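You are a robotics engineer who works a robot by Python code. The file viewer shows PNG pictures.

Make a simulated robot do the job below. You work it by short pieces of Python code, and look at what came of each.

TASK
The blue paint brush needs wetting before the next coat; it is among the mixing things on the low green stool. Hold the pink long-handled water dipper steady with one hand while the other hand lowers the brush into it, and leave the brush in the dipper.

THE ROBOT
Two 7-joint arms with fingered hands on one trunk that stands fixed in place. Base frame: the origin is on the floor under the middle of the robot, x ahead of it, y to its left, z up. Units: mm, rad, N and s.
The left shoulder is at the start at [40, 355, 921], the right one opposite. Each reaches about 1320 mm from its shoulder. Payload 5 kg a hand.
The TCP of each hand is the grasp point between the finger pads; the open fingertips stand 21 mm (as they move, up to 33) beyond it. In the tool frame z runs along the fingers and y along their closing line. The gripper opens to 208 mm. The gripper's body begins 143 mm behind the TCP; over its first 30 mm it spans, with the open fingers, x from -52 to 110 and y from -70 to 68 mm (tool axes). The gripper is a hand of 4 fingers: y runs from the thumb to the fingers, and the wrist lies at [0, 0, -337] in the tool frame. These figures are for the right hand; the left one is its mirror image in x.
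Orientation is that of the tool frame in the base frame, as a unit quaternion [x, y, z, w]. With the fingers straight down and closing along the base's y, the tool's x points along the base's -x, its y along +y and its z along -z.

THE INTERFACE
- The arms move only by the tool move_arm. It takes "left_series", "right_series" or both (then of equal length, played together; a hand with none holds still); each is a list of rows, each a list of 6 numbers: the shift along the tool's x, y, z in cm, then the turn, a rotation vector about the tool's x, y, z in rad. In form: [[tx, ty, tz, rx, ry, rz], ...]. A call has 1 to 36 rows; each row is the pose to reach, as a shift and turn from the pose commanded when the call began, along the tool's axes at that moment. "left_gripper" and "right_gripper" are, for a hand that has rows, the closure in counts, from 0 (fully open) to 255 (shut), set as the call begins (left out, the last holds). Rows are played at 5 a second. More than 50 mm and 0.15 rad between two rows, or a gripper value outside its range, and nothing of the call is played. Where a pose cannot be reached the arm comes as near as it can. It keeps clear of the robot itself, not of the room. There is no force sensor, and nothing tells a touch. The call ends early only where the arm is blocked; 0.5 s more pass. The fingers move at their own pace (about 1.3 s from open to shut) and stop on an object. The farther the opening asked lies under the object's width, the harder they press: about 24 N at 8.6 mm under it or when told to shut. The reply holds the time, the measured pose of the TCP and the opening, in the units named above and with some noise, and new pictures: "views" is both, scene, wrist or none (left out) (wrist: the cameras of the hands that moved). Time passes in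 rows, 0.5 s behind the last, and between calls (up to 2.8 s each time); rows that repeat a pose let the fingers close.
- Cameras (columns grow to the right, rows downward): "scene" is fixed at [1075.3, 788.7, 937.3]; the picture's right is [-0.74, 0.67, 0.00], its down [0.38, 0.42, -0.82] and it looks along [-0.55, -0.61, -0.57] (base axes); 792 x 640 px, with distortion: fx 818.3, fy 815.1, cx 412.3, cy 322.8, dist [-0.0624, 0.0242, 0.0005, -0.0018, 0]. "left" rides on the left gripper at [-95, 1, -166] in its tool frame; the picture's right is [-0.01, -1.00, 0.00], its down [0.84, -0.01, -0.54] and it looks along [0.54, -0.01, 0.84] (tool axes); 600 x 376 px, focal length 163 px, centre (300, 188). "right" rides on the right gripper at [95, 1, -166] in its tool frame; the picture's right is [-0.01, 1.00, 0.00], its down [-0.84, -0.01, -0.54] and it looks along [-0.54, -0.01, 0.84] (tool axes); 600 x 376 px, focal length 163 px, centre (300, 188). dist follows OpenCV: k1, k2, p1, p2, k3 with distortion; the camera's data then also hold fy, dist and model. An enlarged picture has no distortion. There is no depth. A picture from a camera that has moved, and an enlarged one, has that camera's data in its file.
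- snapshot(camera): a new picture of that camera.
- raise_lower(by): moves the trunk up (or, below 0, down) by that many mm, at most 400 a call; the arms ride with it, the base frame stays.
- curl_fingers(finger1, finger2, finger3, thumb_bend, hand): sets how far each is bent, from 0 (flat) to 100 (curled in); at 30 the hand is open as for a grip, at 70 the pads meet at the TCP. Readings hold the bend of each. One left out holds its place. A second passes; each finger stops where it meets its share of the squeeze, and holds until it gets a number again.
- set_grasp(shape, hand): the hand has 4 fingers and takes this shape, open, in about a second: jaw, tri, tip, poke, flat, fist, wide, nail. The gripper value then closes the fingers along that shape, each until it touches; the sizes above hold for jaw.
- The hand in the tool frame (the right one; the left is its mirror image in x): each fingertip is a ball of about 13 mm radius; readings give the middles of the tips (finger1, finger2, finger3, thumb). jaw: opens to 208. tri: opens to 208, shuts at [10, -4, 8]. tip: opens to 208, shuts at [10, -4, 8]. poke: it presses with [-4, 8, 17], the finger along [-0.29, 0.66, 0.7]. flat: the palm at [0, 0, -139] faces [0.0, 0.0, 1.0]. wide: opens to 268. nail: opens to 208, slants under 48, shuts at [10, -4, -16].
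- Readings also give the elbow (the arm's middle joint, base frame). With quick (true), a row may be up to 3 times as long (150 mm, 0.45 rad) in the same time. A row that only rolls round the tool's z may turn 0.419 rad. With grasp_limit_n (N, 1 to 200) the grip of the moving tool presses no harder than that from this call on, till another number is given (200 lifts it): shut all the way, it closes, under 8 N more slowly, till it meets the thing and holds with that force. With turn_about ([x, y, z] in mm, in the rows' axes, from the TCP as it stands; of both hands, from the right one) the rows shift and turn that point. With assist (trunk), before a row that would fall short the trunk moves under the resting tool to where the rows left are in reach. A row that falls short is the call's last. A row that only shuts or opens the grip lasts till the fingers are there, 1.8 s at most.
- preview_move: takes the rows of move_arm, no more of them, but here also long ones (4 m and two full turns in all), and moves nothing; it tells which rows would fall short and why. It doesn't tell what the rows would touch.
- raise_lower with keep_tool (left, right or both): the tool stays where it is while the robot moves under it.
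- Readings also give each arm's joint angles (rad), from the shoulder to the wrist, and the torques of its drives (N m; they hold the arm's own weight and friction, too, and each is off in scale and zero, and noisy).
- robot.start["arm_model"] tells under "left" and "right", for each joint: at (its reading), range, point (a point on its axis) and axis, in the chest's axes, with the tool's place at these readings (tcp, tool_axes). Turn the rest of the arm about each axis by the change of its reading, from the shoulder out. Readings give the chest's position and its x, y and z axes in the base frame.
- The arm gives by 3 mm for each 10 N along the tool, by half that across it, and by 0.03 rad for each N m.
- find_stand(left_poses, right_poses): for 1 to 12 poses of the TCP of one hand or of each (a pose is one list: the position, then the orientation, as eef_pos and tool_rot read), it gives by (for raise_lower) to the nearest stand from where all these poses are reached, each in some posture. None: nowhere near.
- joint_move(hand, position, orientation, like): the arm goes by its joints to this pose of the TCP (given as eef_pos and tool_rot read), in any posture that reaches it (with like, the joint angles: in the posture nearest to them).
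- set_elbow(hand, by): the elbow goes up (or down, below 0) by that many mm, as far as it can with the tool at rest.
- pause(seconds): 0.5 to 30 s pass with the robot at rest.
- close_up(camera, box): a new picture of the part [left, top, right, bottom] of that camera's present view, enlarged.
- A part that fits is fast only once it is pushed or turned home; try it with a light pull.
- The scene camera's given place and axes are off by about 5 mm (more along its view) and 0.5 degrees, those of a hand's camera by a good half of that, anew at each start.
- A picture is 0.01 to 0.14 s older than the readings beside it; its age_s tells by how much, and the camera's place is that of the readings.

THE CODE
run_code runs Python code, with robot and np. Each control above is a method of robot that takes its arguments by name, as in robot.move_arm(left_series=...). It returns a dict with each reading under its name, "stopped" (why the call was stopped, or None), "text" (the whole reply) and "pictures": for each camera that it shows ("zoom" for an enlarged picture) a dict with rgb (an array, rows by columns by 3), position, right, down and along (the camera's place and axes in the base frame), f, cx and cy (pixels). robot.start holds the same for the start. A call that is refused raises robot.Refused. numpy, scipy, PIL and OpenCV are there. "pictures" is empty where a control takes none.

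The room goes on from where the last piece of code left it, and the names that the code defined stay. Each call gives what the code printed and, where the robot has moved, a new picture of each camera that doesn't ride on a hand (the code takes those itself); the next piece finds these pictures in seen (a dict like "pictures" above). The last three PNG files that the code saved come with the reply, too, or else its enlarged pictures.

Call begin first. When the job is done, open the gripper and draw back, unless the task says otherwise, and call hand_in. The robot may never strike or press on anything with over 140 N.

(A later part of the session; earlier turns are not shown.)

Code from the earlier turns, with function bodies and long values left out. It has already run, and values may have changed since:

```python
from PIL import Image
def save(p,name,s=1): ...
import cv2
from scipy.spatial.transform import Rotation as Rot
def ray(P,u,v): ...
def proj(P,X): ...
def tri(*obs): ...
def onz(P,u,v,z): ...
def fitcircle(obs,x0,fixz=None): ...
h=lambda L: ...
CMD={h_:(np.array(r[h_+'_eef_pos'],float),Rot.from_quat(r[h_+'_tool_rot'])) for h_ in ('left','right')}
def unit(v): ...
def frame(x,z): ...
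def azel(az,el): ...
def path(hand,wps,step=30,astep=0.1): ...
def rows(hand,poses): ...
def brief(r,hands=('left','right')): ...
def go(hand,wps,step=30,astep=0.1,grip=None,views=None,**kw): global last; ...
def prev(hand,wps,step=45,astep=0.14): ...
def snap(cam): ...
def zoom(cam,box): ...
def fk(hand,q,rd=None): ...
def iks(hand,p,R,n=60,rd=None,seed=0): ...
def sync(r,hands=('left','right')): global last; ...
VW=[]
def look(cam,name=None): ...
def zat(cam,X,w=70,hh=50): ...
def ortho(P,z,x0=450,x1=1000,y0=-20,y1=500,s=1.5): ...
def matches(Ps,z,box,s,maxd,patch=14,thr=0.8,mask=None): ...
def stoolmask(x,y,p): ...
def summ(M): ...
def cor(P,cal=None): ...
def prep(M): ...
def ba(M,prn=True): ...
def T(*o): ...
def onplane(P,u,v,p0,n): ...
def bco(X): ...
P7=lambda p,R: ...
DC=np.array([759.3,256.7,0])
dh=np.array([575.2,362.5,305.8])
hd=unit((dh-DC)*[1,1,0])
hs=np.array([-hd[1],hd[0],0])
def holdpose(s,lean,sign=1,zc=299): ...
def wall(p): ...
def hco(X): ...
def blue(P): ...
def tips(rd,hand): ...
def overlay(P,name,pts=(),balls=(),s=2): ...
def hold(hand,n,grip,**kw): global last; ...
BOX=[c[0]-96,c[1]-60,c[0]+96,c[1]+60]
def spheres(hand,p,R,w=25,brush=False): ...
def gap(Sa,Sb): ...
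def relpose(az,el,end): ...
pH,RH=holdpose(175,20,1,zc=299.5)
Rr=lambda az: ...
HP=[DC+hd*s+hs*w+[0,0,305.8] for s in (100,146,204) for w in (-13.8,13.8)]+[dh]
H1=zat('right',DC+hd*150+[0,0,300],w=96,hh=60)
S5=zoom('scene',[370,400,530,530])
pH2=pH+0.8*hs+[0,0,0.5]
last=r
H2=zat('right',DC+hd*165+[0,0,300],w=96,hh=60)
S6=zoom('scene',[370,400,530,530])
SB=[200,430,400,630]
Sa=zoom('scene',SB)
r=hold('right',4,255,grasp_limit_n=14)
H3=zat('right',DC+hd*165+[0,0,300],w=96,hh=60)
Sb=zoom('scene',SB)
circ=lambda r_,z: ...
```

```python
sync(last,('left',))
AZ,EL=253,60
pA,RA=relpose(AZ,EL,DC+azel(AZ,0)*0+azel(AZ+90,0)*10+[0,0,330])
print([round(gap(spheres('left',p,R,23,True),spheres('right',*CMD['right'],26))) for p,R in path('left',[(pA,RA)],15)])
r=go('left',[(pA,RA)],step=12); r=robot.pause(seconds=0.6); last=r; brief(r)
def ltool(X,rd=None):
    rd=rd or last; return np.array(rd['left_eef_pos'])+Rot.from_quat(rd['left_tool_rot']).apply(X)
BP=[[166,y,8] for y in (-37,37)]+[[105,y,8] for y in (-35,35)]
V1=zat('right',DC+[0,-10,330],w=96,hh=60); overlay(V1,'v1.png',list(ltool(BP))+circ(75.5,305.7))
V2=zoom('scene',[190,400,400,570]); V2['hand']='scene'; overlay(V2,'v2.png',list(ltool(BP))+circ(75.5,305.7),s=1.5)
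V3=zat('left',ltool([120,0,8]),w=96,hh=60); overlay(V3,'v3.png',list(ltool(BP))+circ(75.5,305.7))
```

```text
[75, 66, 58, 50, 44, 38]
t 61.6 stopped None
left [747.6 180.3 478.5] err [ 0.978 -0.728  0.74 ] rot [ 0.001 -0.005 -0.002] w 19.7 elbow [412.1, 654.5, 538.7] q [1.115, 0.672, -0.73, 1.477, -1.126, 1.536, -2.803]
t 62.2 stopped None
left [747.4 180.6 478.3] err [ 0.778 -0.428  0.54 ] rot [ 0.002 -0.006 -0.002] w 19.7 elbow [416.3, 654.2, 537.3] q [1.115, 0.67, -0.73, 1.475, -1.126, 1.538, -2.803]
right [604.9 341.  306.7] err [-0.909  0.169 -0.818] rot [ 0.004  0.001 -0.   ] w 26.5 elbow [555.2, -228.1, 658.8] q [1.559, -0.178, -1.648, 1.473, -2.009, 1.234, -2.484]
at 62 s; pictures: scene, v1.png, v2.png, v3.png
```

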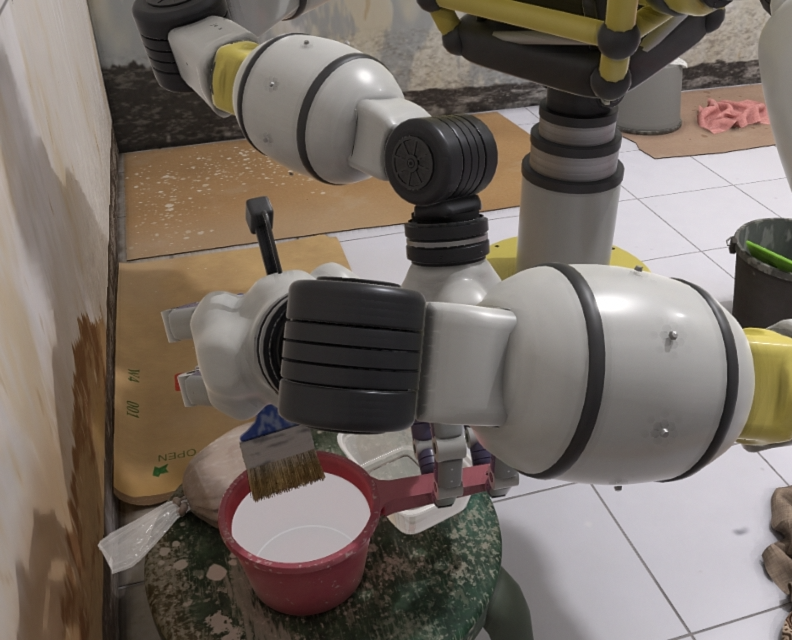

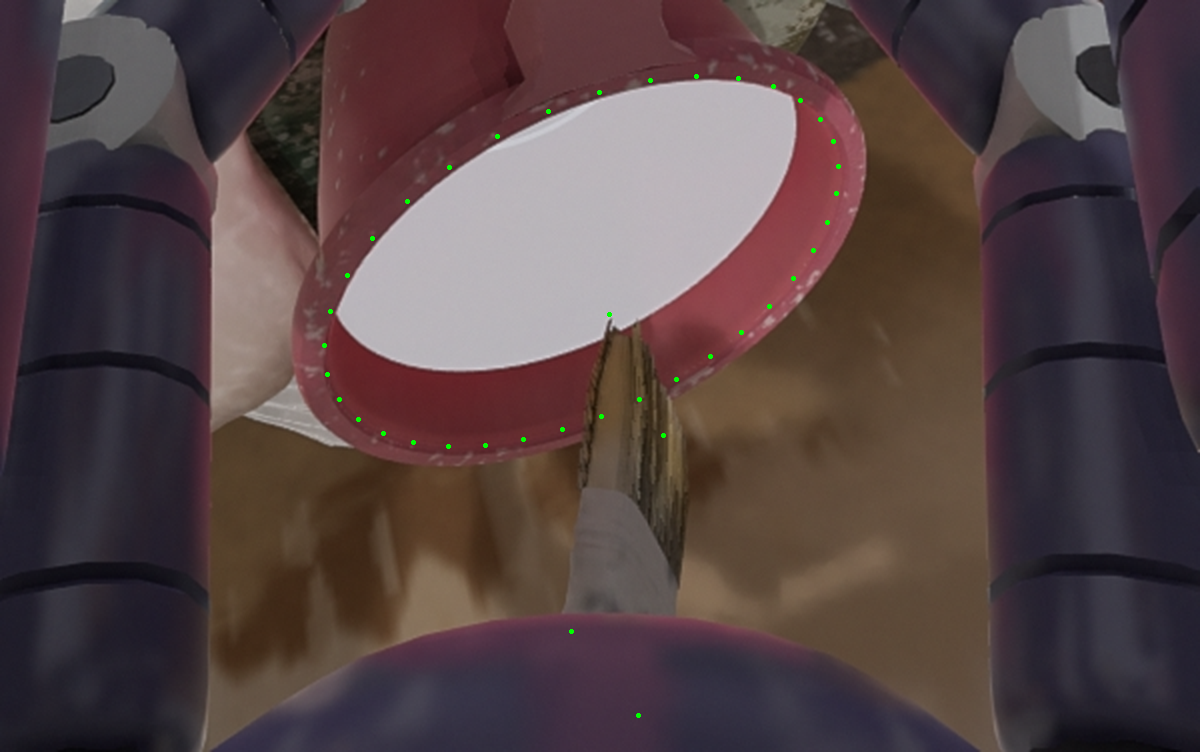

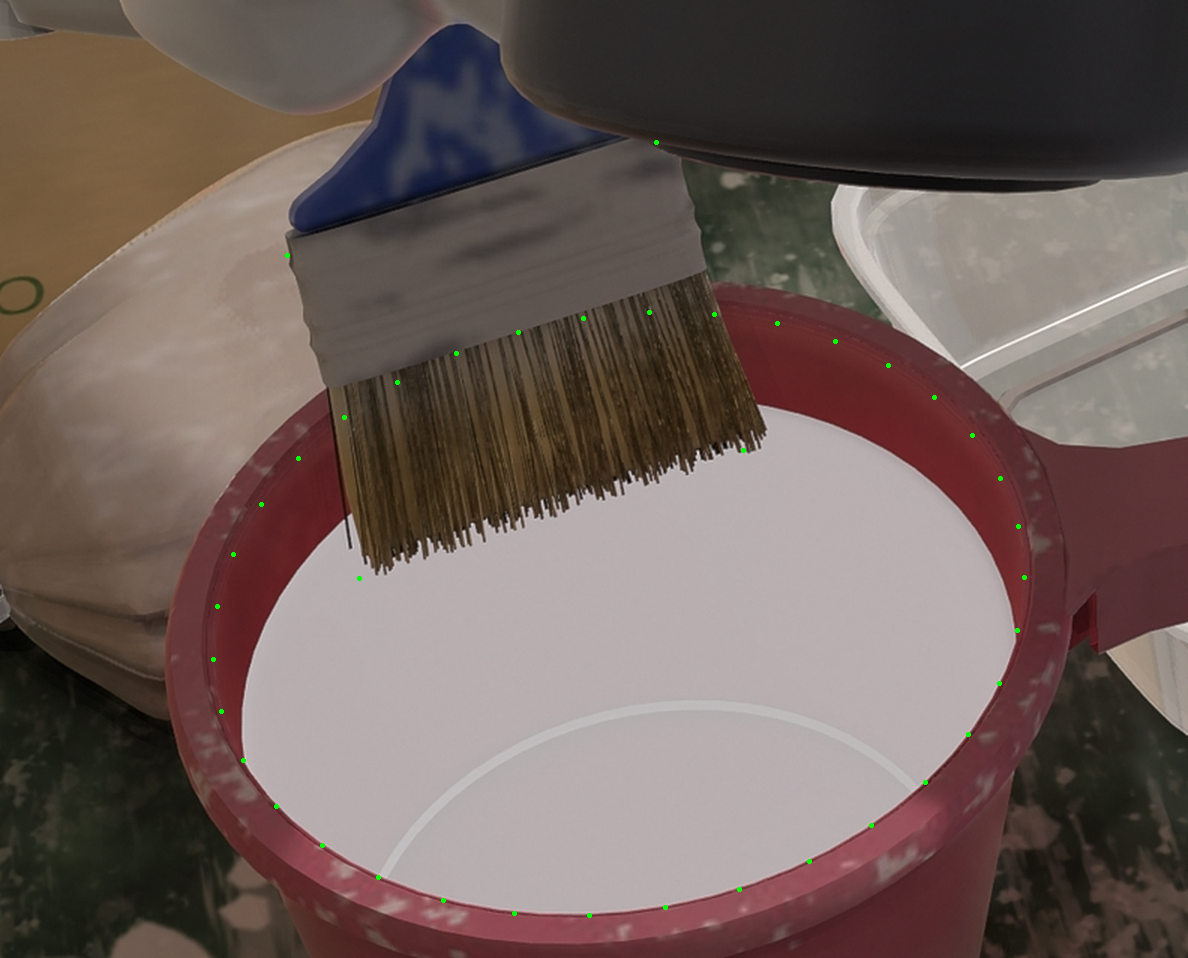

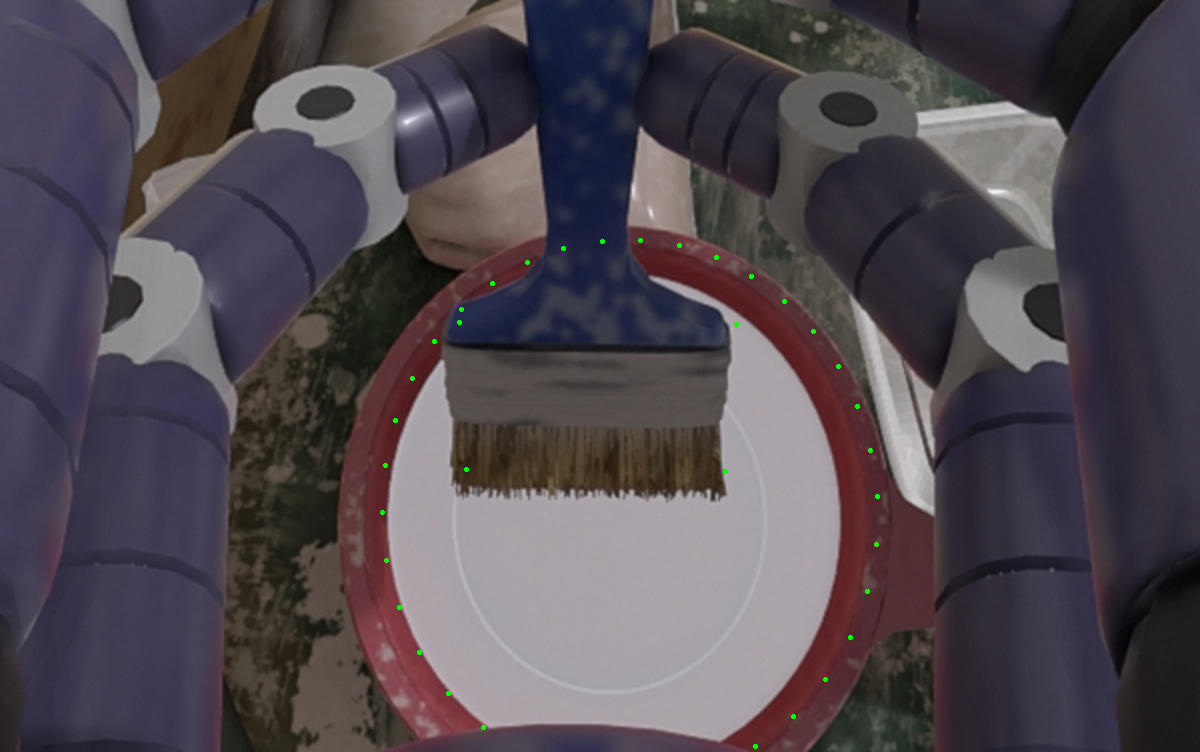

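```python
BE=np.array([165.5,0,6.])
def rp(off,z,lat=0): return relpose(AZ,EL,DC+azel(AZ,0)*off+azel(AZ+90,0)*lat+[0,0,z])
wp=[rp(0,280,8),rp(6,224,2)]
print([round(gap(spheres('left',p,R,23,True),spheres('right',*CMD['right'],26))) for p,R in path('left',wp,15)])
prev('left',wp+[rp(12,211)])
r=go('left',wp,step=6); r=robot.pause(seconds=0.6); last=r; brief(r)
BP=[[165.5,y,6] for y in (-37,37)]+[[x,0,z] for x in (40,55,70) for z in (3,12)]
def views(tag):
    global V1,V2,V3
    V1=zat('right',DC+azel(AZ,0)*45+[0,0,310],w=72,hh=45); overlay(V1,tag+'1.png',list(ltool(BP))+circ(75.5,305.7),tips(last,'left'))
    V2=zoom('scene',[190,420,420,620]); V2['hand']='scene'; overlay(V2,tag+'2.png',list(ltool(BP)),s=1.2)
    V3=zoom('left',BOX); save(V3,tag+'3.png',2)
views('v'); print(ltool(BE))
```

```text
[37, 39, 41, 44, 43, 42, 44, 46]
every row is in reach
left fingertips at the last pose, as now bent (base frame): [[748.0, 146.0, 380.0], [757.0, 173.0, 330.0], [716.0, 186.0, 330.0], [708.0, 156.0, 380.0]]
t 66.2 stopped None
left [737.2 177.  369.8] err [ 0.416  0.788 -0.527] rot [ 0.002 -0.003 -0.003] w 19.8 elbow [389.5, 640.3, 496.2] q [1.004, 0.649, -0.754, 1.424, -1.18, 1.487, -2.936]
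t 66.8 stopped None
left [737.5 176.5 369.9] err [ 0.716  0.288 -0.427] rot [-0.001 -0.003 -0.003] w 19.7 elbow [392.1, 645.3, 498.8] q [1.005, 0.649, -0.754, 1.426, -1.182, 1.487, -2.934]
right [604.9 341.  306.7] err [-0.909  0.169 -0.818] rot [ 0.004  0.001 -0.002] w 26.5 elbow [555.2, -228.1, 658.8] q [1.559, -0.18, -1.648, 1.471, -2.009, 1.234, -2.484]
[759.667 250.435 223.379]
at 67 s; pictures: scene, v1.png, v2.png, v3.png
```

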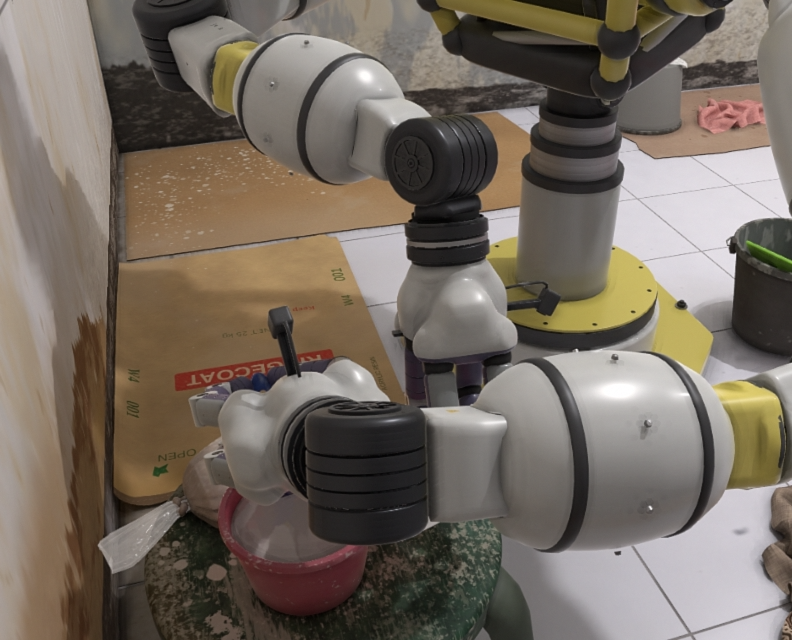

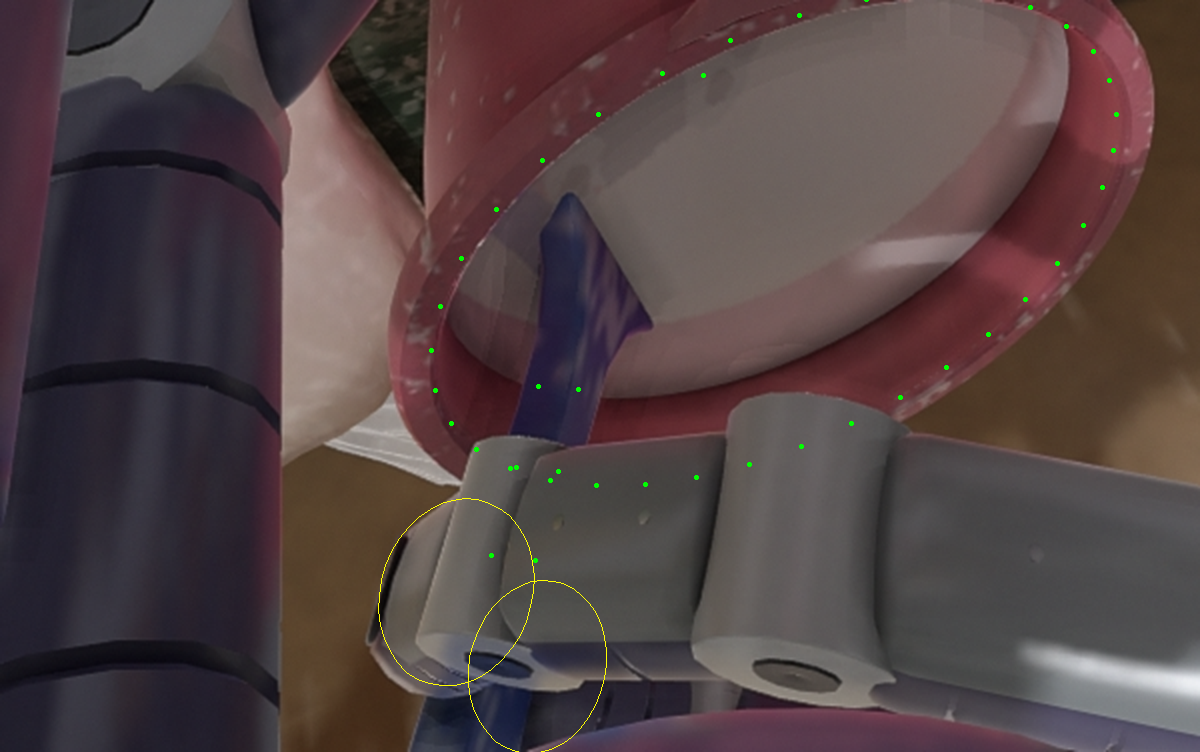

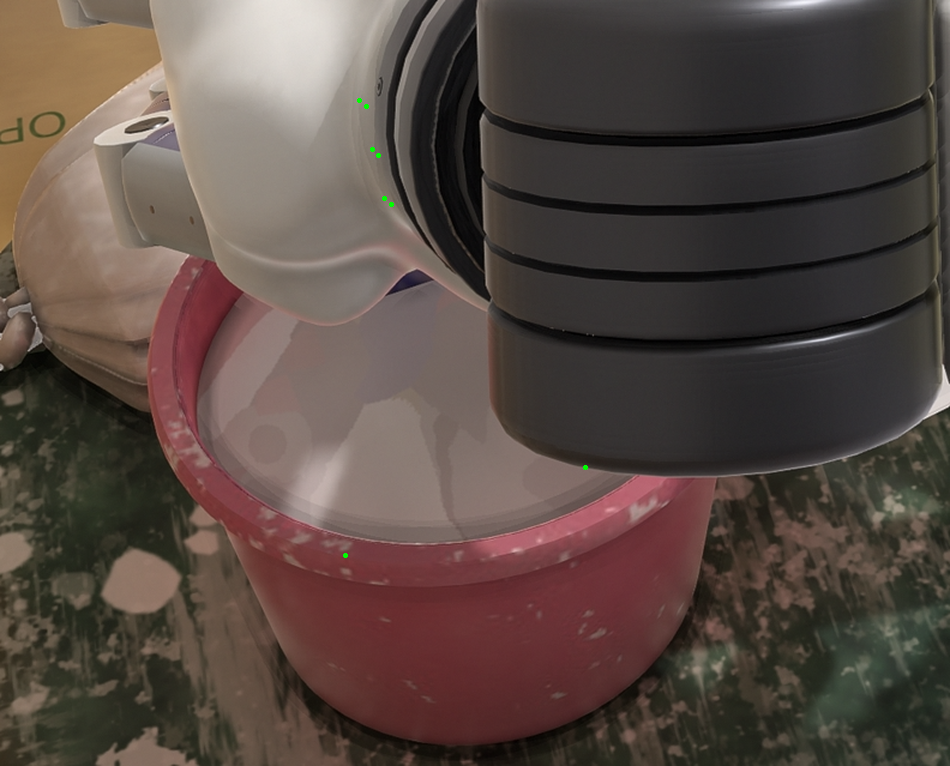

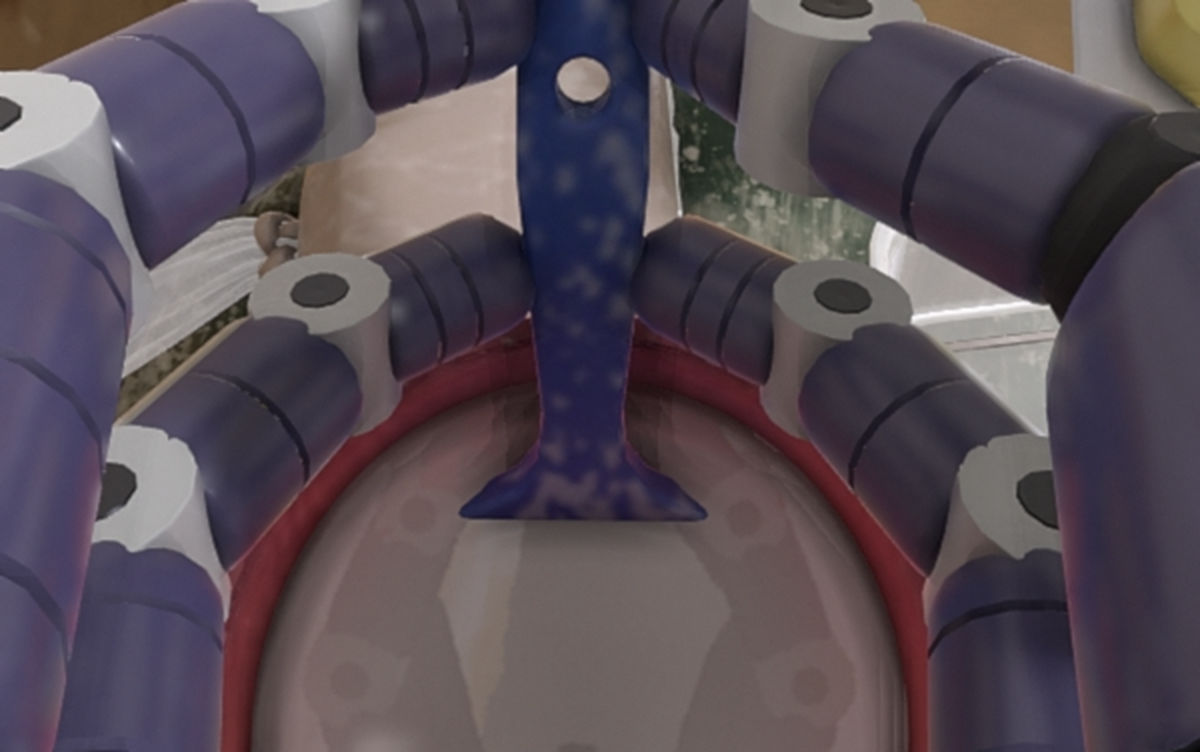

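```python
def gray(P): 
    a=np.asarray(P['rgb']).astype(np.float32); return a[...,2]-a[...,0]*0.0
def shift(Pa,Pb,box,m=10):
    x0,y0,x1,y1=box; a=gray(Pa); b=gray(Pb)
    R_=cv2.matchTemplate(b[y0-m:y1+m,x0-m:x1+m],a[y0:y1,x0:x1],cv2.TM_CCOEFF_NORMED); _,mv,_,(i,j)=cv2.minMaxLoc(R_)
    if 0<i<2*m and 0<j<2*m:
        di=0.5*(R_[j,i-1]-R_[j,i+1])/(R_[j,i-1]-2*mv+R_[j,i+1]); dj=0.5*(R_[j-1,i]-R_[j+1,i])/(R_[j-1,i]-2*mv+R_[j+1,i])
    else: di=dj=0
    return np.round([i-m+di,j-m+dj,mv],2)
REF=V3
def chk():
    P=zoom('left',BOX); e=ltool(BE)
    print('   end z %.1f off %.1f'%(e[2],(e-DC)@azel(AZ,0)),'hole',shift(REF,P,(272,22,312,60)),'neck',shift(REF,P,(273,130,311,205)),'tq',last['left_joint torques']); return P
for off_,z in ((8,218),(9,215),(9,212.5),(9,210.5)):
    r=go('left',[rp(off_,z,2)],step=2); r=robot.pause(seconds=0.5); last=r; chk()
views('v')
```

```text
t 67.9 stopped None
left [737.6 174.6 365.6] err [1.401 0.3   1.273] rot [ 0.001 -0.005 -0.002] w 19.7 elbow [391.4, 641.6, 494.5] q [1.0, 0.646, -0.756, 1.419, -1.185, 1.485, -2.943]
   end z 219.7 off 7.4 hole [-0.07 -0.07  0.99] neck [-0.04  0.05  0.96] tq [56.28, 20.21, 26.12, 17.73, 4.33, -0.35, 0.7]
t 69.3 stopped None
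left [737.5 173.6 362.6] err [1.593 0.257 1.273] rot [-0.    -0.004 -0.003] w 19.7 elbow [392.3, 640.4, 495.5] q [0.998, 0.642, -0.757, 1.415, -1.187, 1.482, -2.944]
   end z 216.1 off 8.6 hole [0.   0.24 0.99] neck [-0.32  0.21  0.94] tq [55.89, 19.22, 26.53, 19.6, 4.25, -0.27, 0.73]
t 70.7 stopped None
left [737.3 172.9 357.9] err [ 1.393 -0.443 -0.927] rot [ 0.001 -0.002 -0.002] w 19.7 elbow [391.1, 637.0, 493.1] q [0.995, 0.642, -0.757, 1.415, -1.19, 1.48, -2.948]
   end z 211.9 off 9.3 hole [-0.04  0.21  0.98] neck [-0.41  0.24  0.94] tq [57.11, 18.5, 26.55, 17.86, 4.37, -0.14, 0.54]
t 71.6 stopped None
left [736.8 173.4 357.2] err [0.893 0.057 0.373] rot [ 0.001 -0.002 -0.002] w 19.7 elbow [391.1, 637.0, 493.1] q [0.995, 0.642, -0.759, 1.414, -1.19, 1.48, -2.951]
   end z 210.9 off 9.0 hole [-0.04  0.23  0.98] neck [-0.45  0.21  0.94] tq [56.4, 18.61, 25.8, 16.42, 4.38, -0.34, 0.66]
at 72 s; pictures: scene, v1.png, v2.png, v3.png
```

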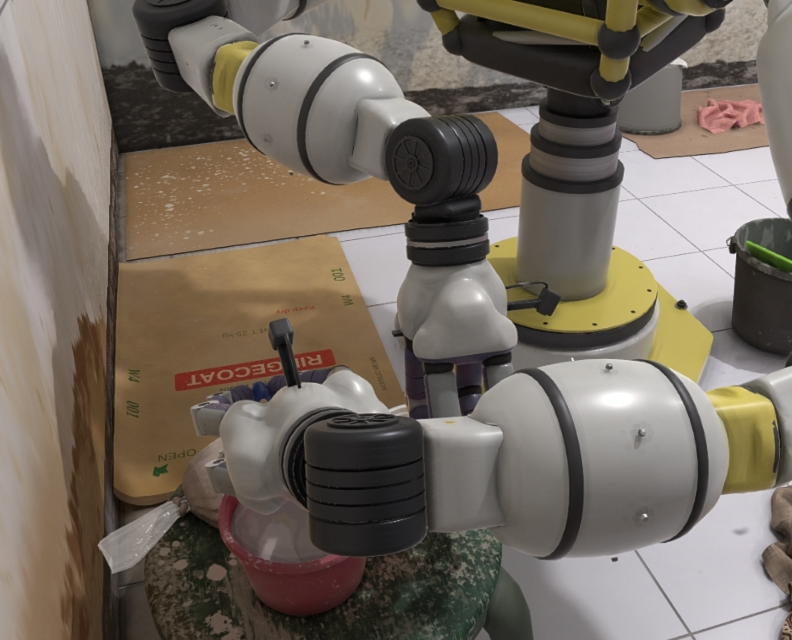

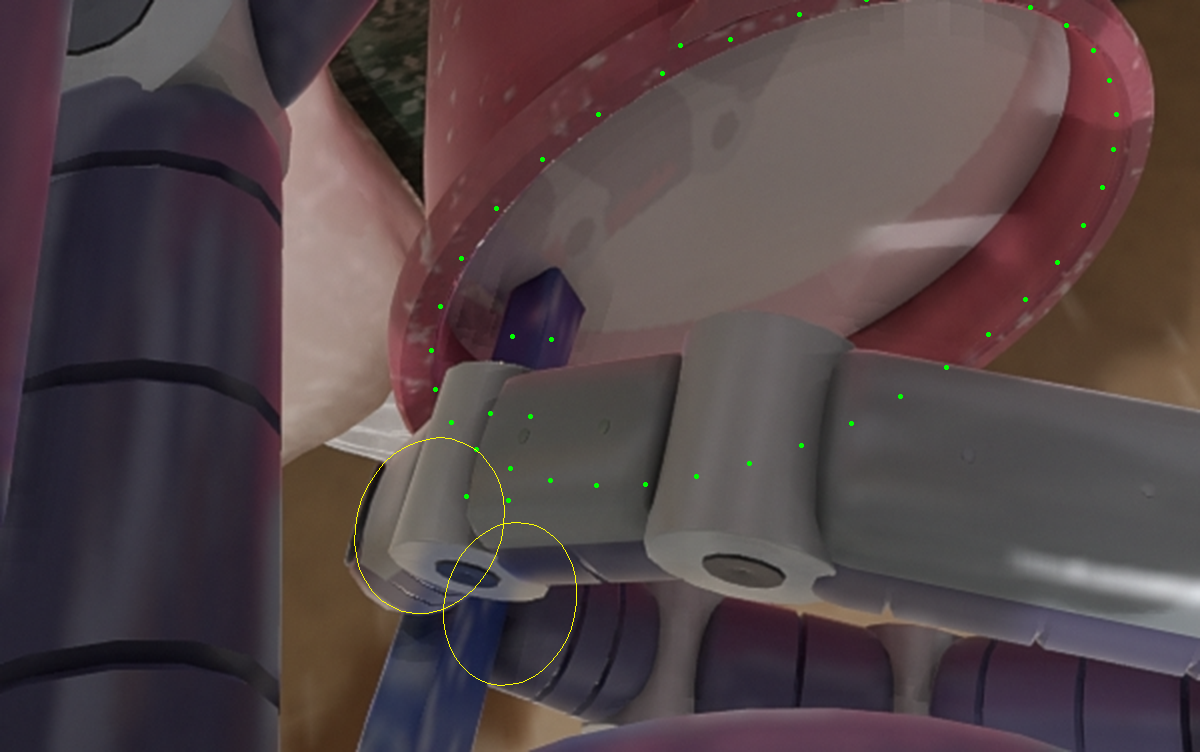

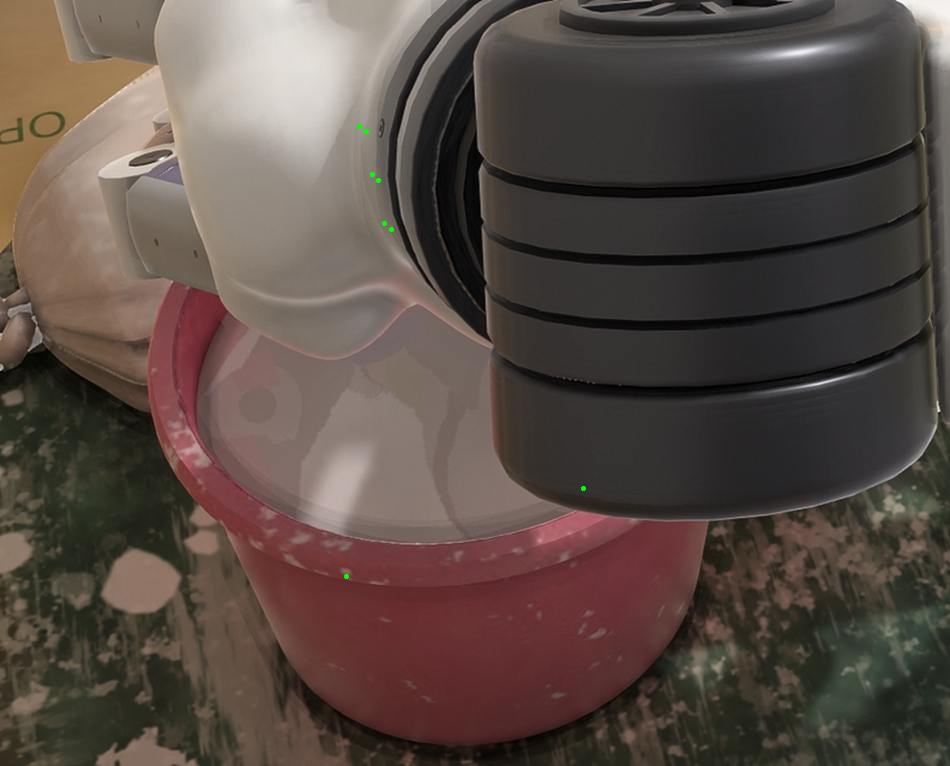

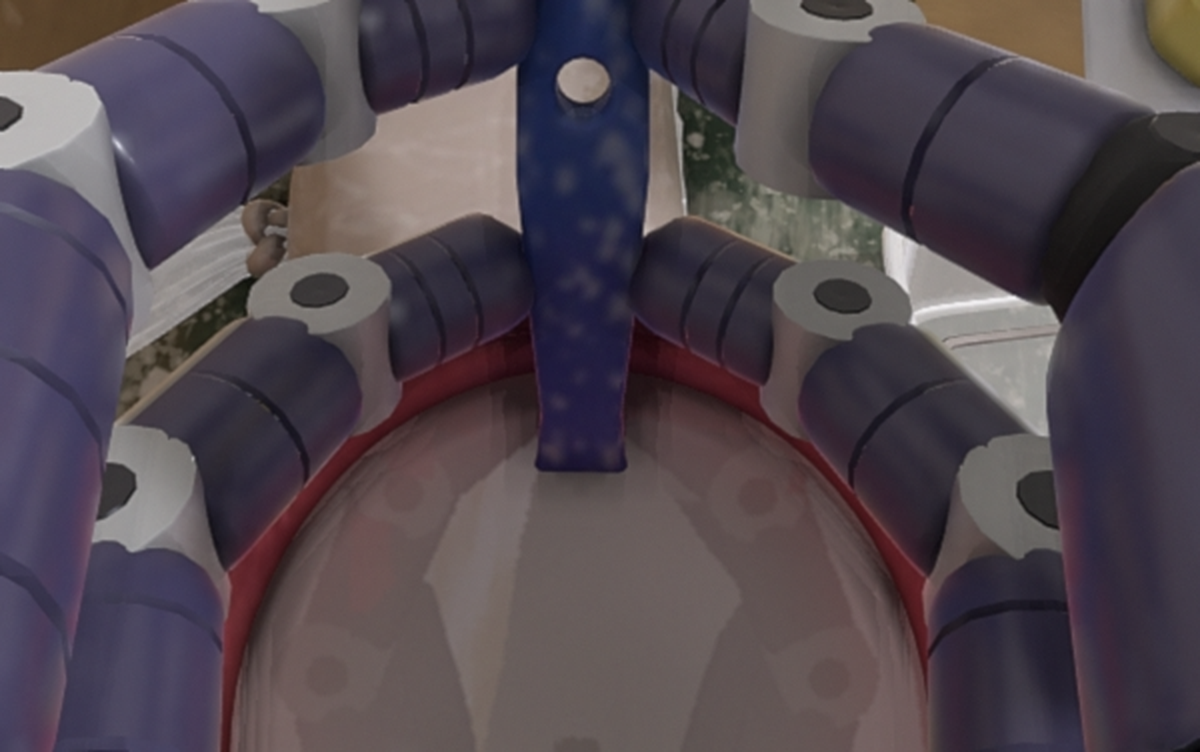

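```python
REF=V3
for off_,z in ((10.5,209),(11.5,207.8)):
    r=go('left',[rp(off_,z,2)],step=2); r=robot.pause(seconds=0.5); last=r; chk()
Vp=V2
views('v'); print('dipper shift in scene',shift(Vp,V2,(110,330,330,560)))
```

```text
t 72.8 stopped None
left [736.1 171.7 357.4] err [ 0.632 -0.209  2.073] rot [ 0.001 -0.002 -0.002] w 19.8 elbow [390.9, 637.9, 489.8] q [0.995, 0.641, -0.759, 1.414, -1.192, 1.478, -2.95]
   end z 210.9 off 10.8 hole [0.06 0.01 1.  ] neck [0.35 0.49 0.93] tq [55.97, 18.98, 25.98, 17.06, 4.06, -0.32, 0.44]
t 73.8 stopped None
left [735.7 171.5 356.9] err [0.524 0.547 2.773] rot [-0.002  0.003 -0.003] w 19.8 elbow [392.1, 640.1, 494.3] q [0.993, 0.642, -0.759, 1.417, -1.194, 1.477, -2.948]
   end z 210.6 off 9.7 hole [0.01 0.01 0.99] neck [0.07 0.77 0.94] tq [53.74, 16.21, 25.16, 17.47, 4.0, -0.45, 0.58]
dipper shift in scene [-0.04 -0.01  1.  ]
at 74 s; pictures: scene, v1.png, v2.png, v3.png
```

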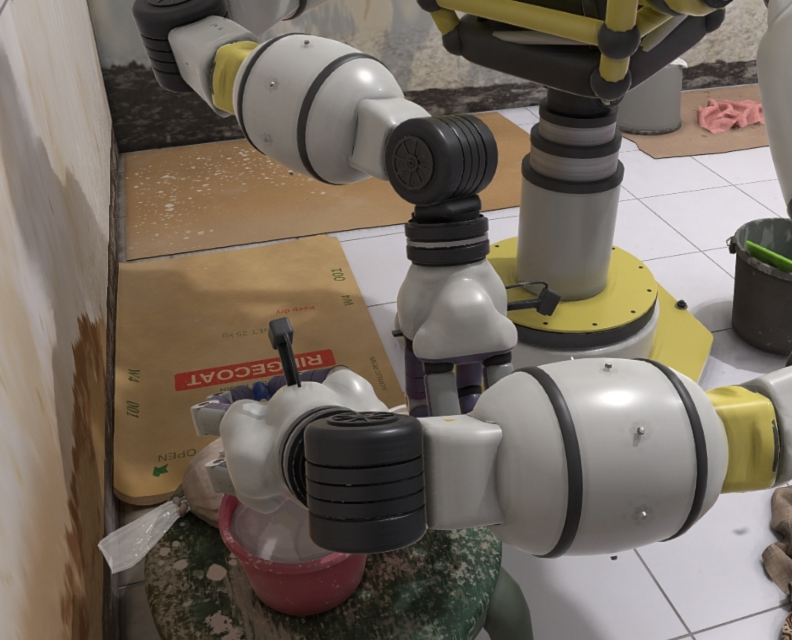

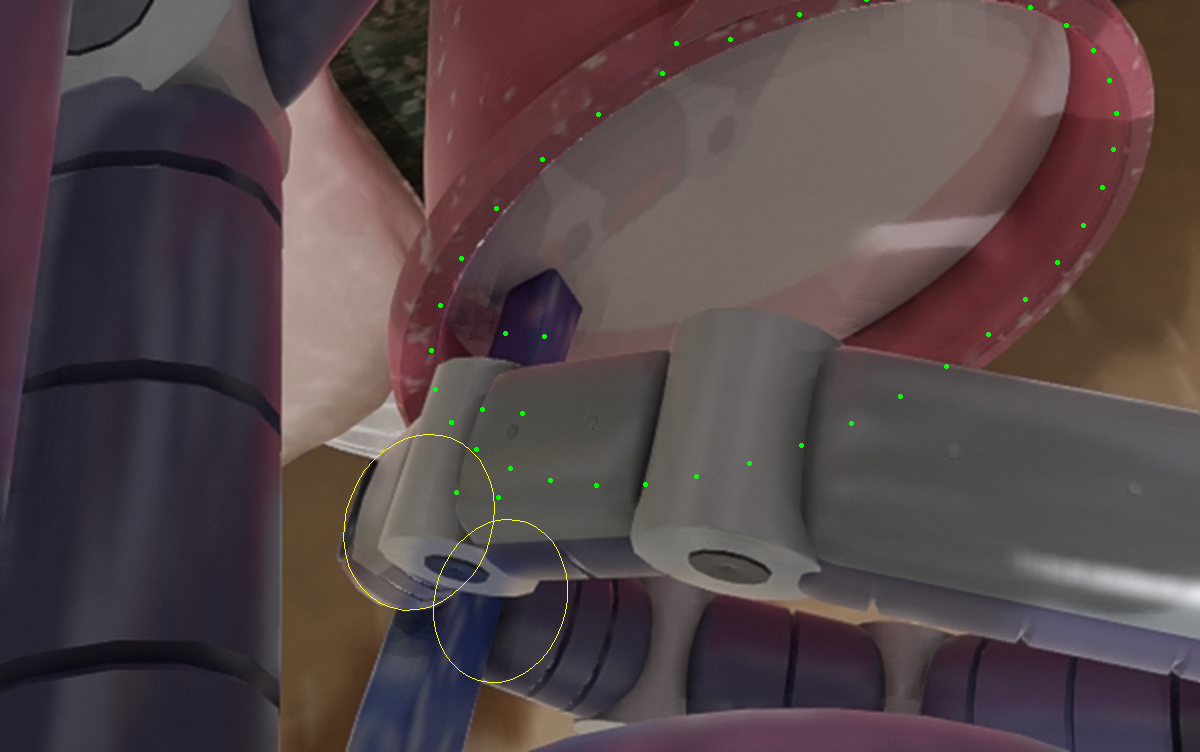

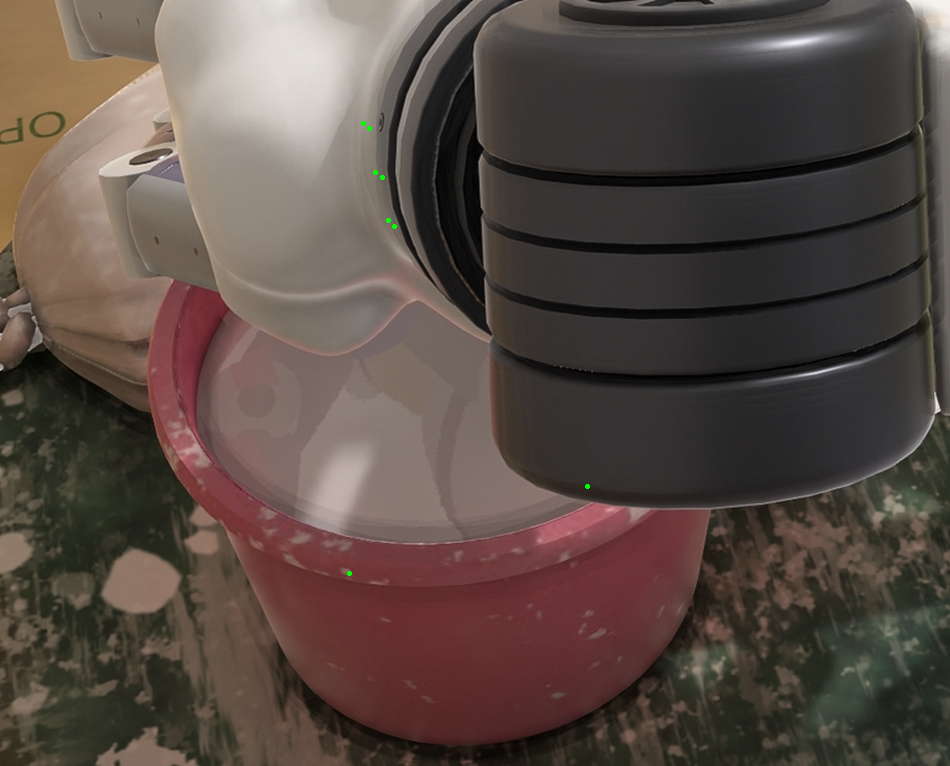

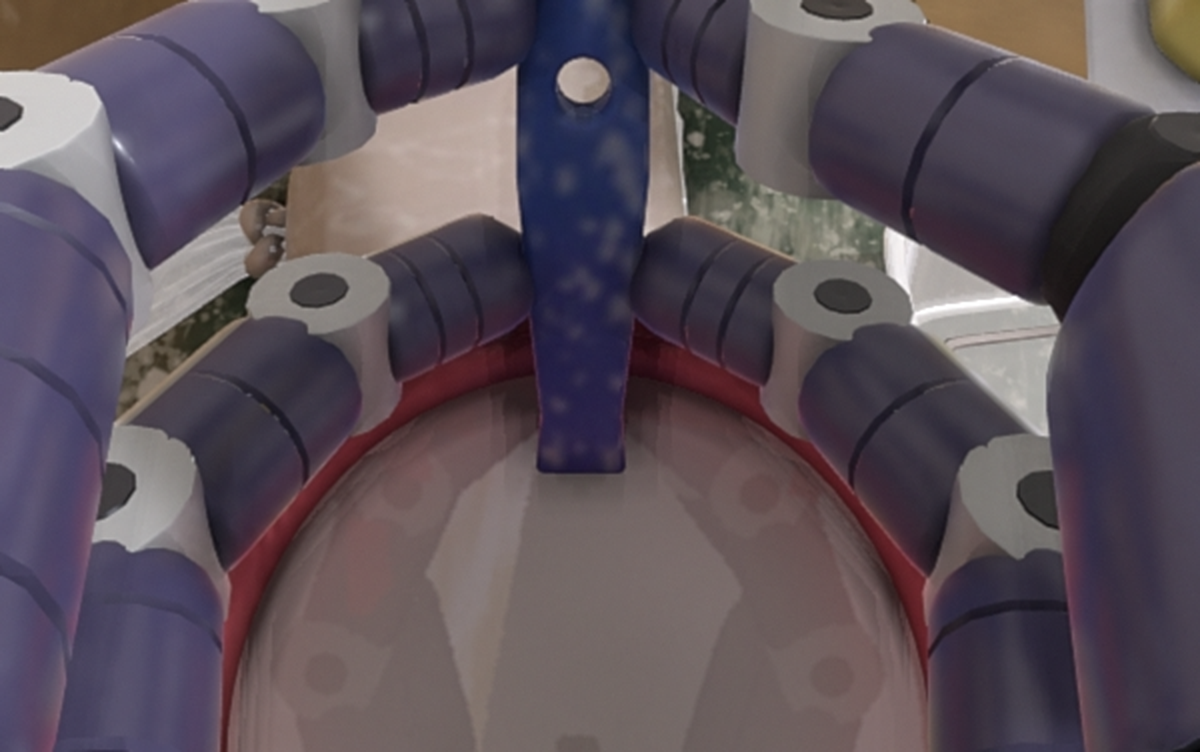

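```python
r=go('left',[rp(11.5,210,2)],step=2)
r=hold('left',3,255,grasp_limit_n=4)
r=hold('left',4,215)
r=hold('left',4,198)
r=robot.pause(seconds=1.0); last=r
views('v')
```

```text
t 75.1 stopped None
left [736.3 171.8 356.2] err [ 1.124  0.847 -0.127] rot [-0.     0.001 -0.002] w 20.1 elbow [389.1, 640.5, 492.4] q [0.995, 0.642, -0.759, 1.421, -1.192, 1.477, -2.944]
t 76.2 stopped None
left [736.5 172.1 356.4] err [1.324 1.147 0.073] rot [ 0.001  0.    -0.   ] w 19.4 elbow [389.1, 640.5, 492.4] q [0.993, 0.642, -0.759, 1.419, -1.192, 1.477, -2.946]
[[-29.1, 22.6, 7.9], [28.8, 22.7, 7.9], [29.0, -21.8, 7.7], [-29.6, -21.1, 8.3]] [67.0, 66.0, 66.0, 66.0]
t 77.7 stopped None
left [736.4 171.8 356.2] err [ 1.224  0.847 -0.127] rot [-0.001 -0.    -0.003] w 33.0 elbow [390.5, 637.0, 490.9] q [0.993, 0.642, -0.759, 1.419, -1.19, 1.478, -2.946]
[[-29.2, 29.1, 7.4], [28.9, 29.4, 7.4], [29.7, -29.2, 8.4], [-29.9, -29.5, 8.0]] [64.0, 64.0, 64.0, 64.0]
t 78.9 stopped None
left [736.4 171.8 356.2] err [ 1.224  0.847 -0.127] rot [-0.001 -0.    -0.003] w 46.6 elbow [390.5, 637.0, 490.9] q [0.993, 0.642, -0.759, 1.419, -1.19, 1.478, -2.946]
[[-29.7, 36.0, 7.2], [29.0, 36.1, 8.1], [29.0, -35.9, 7.7], [-29.8, -35.5, 8.2]] [61.0, 61.0, 61.0, 61.0]
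at 80 s; pictures: scene, v1.png, v2.png, v3.png
```

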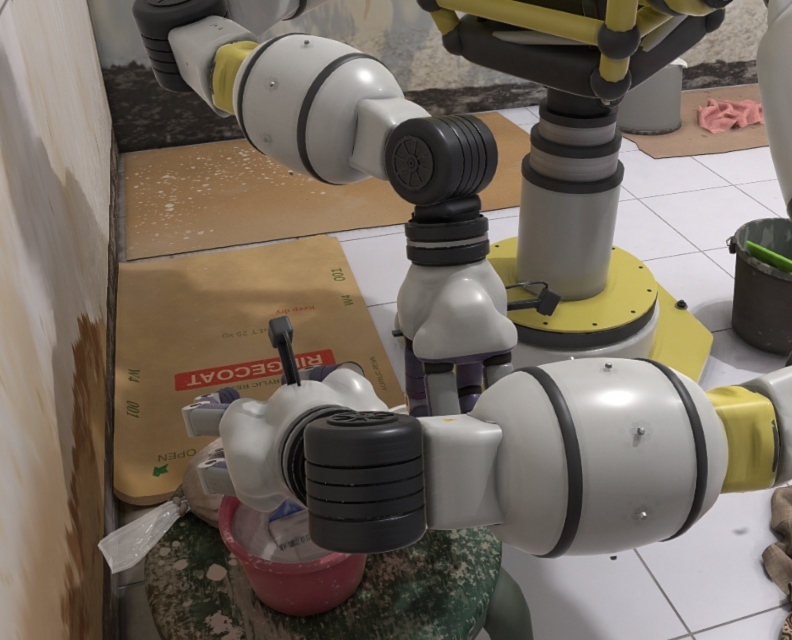

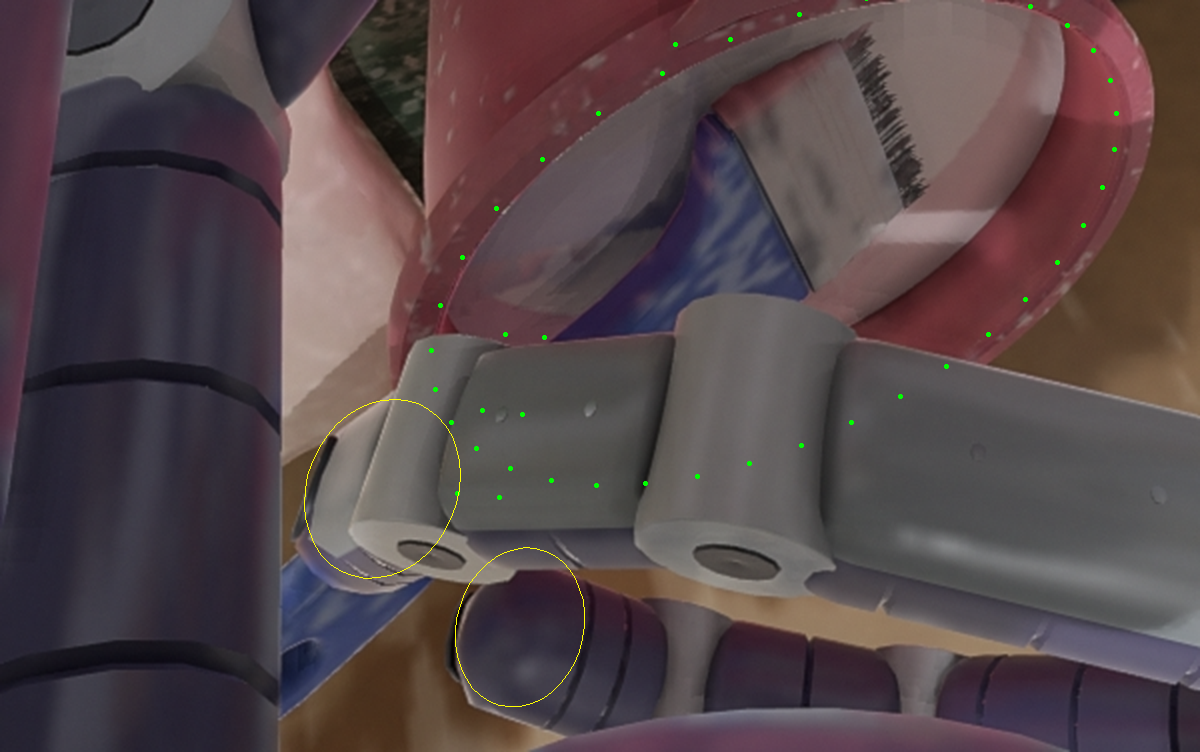

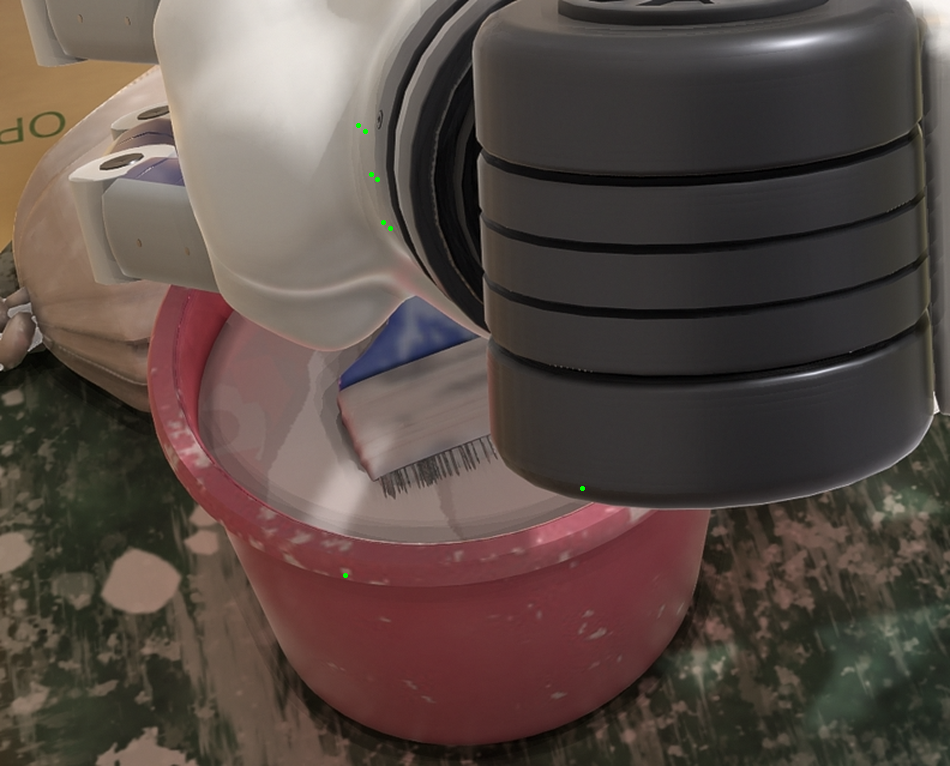

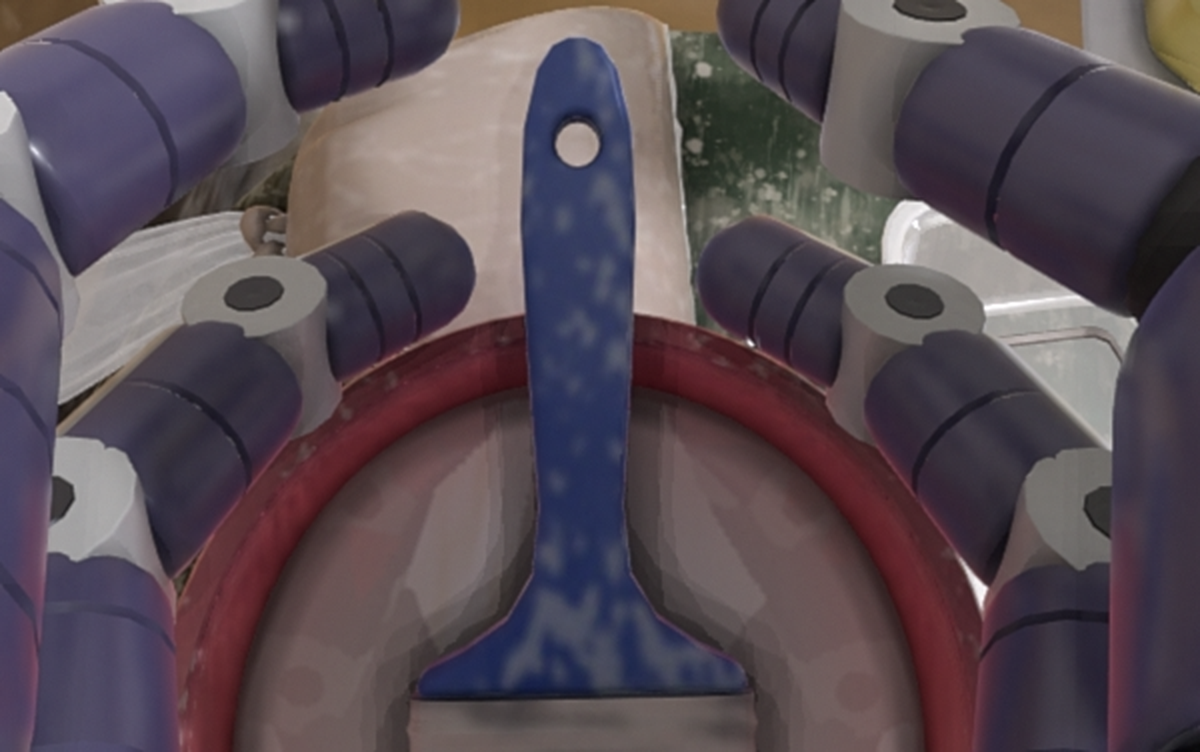

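```python
Va=V3
r=robot.pause(seconds=2); last=r
Vb=zoom('left',BOX); print('drift',shift(Va,Vb,(262,40,318,100),m=15))
p,R=CMD['left']
wp=[(p+R.apply([-15,0,-40]),R),(p+azel(AZ+180,0)*70+azel(AZ+90,0)*30+[0,0,130],R)]
print([round(gap(spheres('left',p,R,36),spheres('right',*CMD['right'],26))) for p,R in path('left',wp,15)])
r=go('left',wp,step=10); r=robot.pause(seconds=1); last=r
F1=zat('right',DC+azel(AZ,0)*25+[0,0,300],w=72,hh=45); save(F1,'f1.png',2)
F2=zoom('scene',[190,400,420,620]); F2['hand']='scene'; save(F2,'f2.png',1.5)
F3=zat('left',DC+azel(AZ,0)*25+[0,0,300],w=96,hh=60); save(F3,'f3.png',2)
```

```text
drift [-0.    0.01  1.  ]
[43, 37, 32, 30, 31, 34, 39, 45, 51, 56, 63]
t 85.8 stopped None
left [784.6 228.5 487.9] err [ 0.269 -0.623  1.573] rot [ 0.    -0.001 -0.003] w 46.6 elbow [430.7, 651.1, 558.6] q [1.173, 0.663, -0.723, 1.328, -1.11, 1.627, -2.88]
at 87 s; pictures: scene, f1.png, f2.png, f3.png
```

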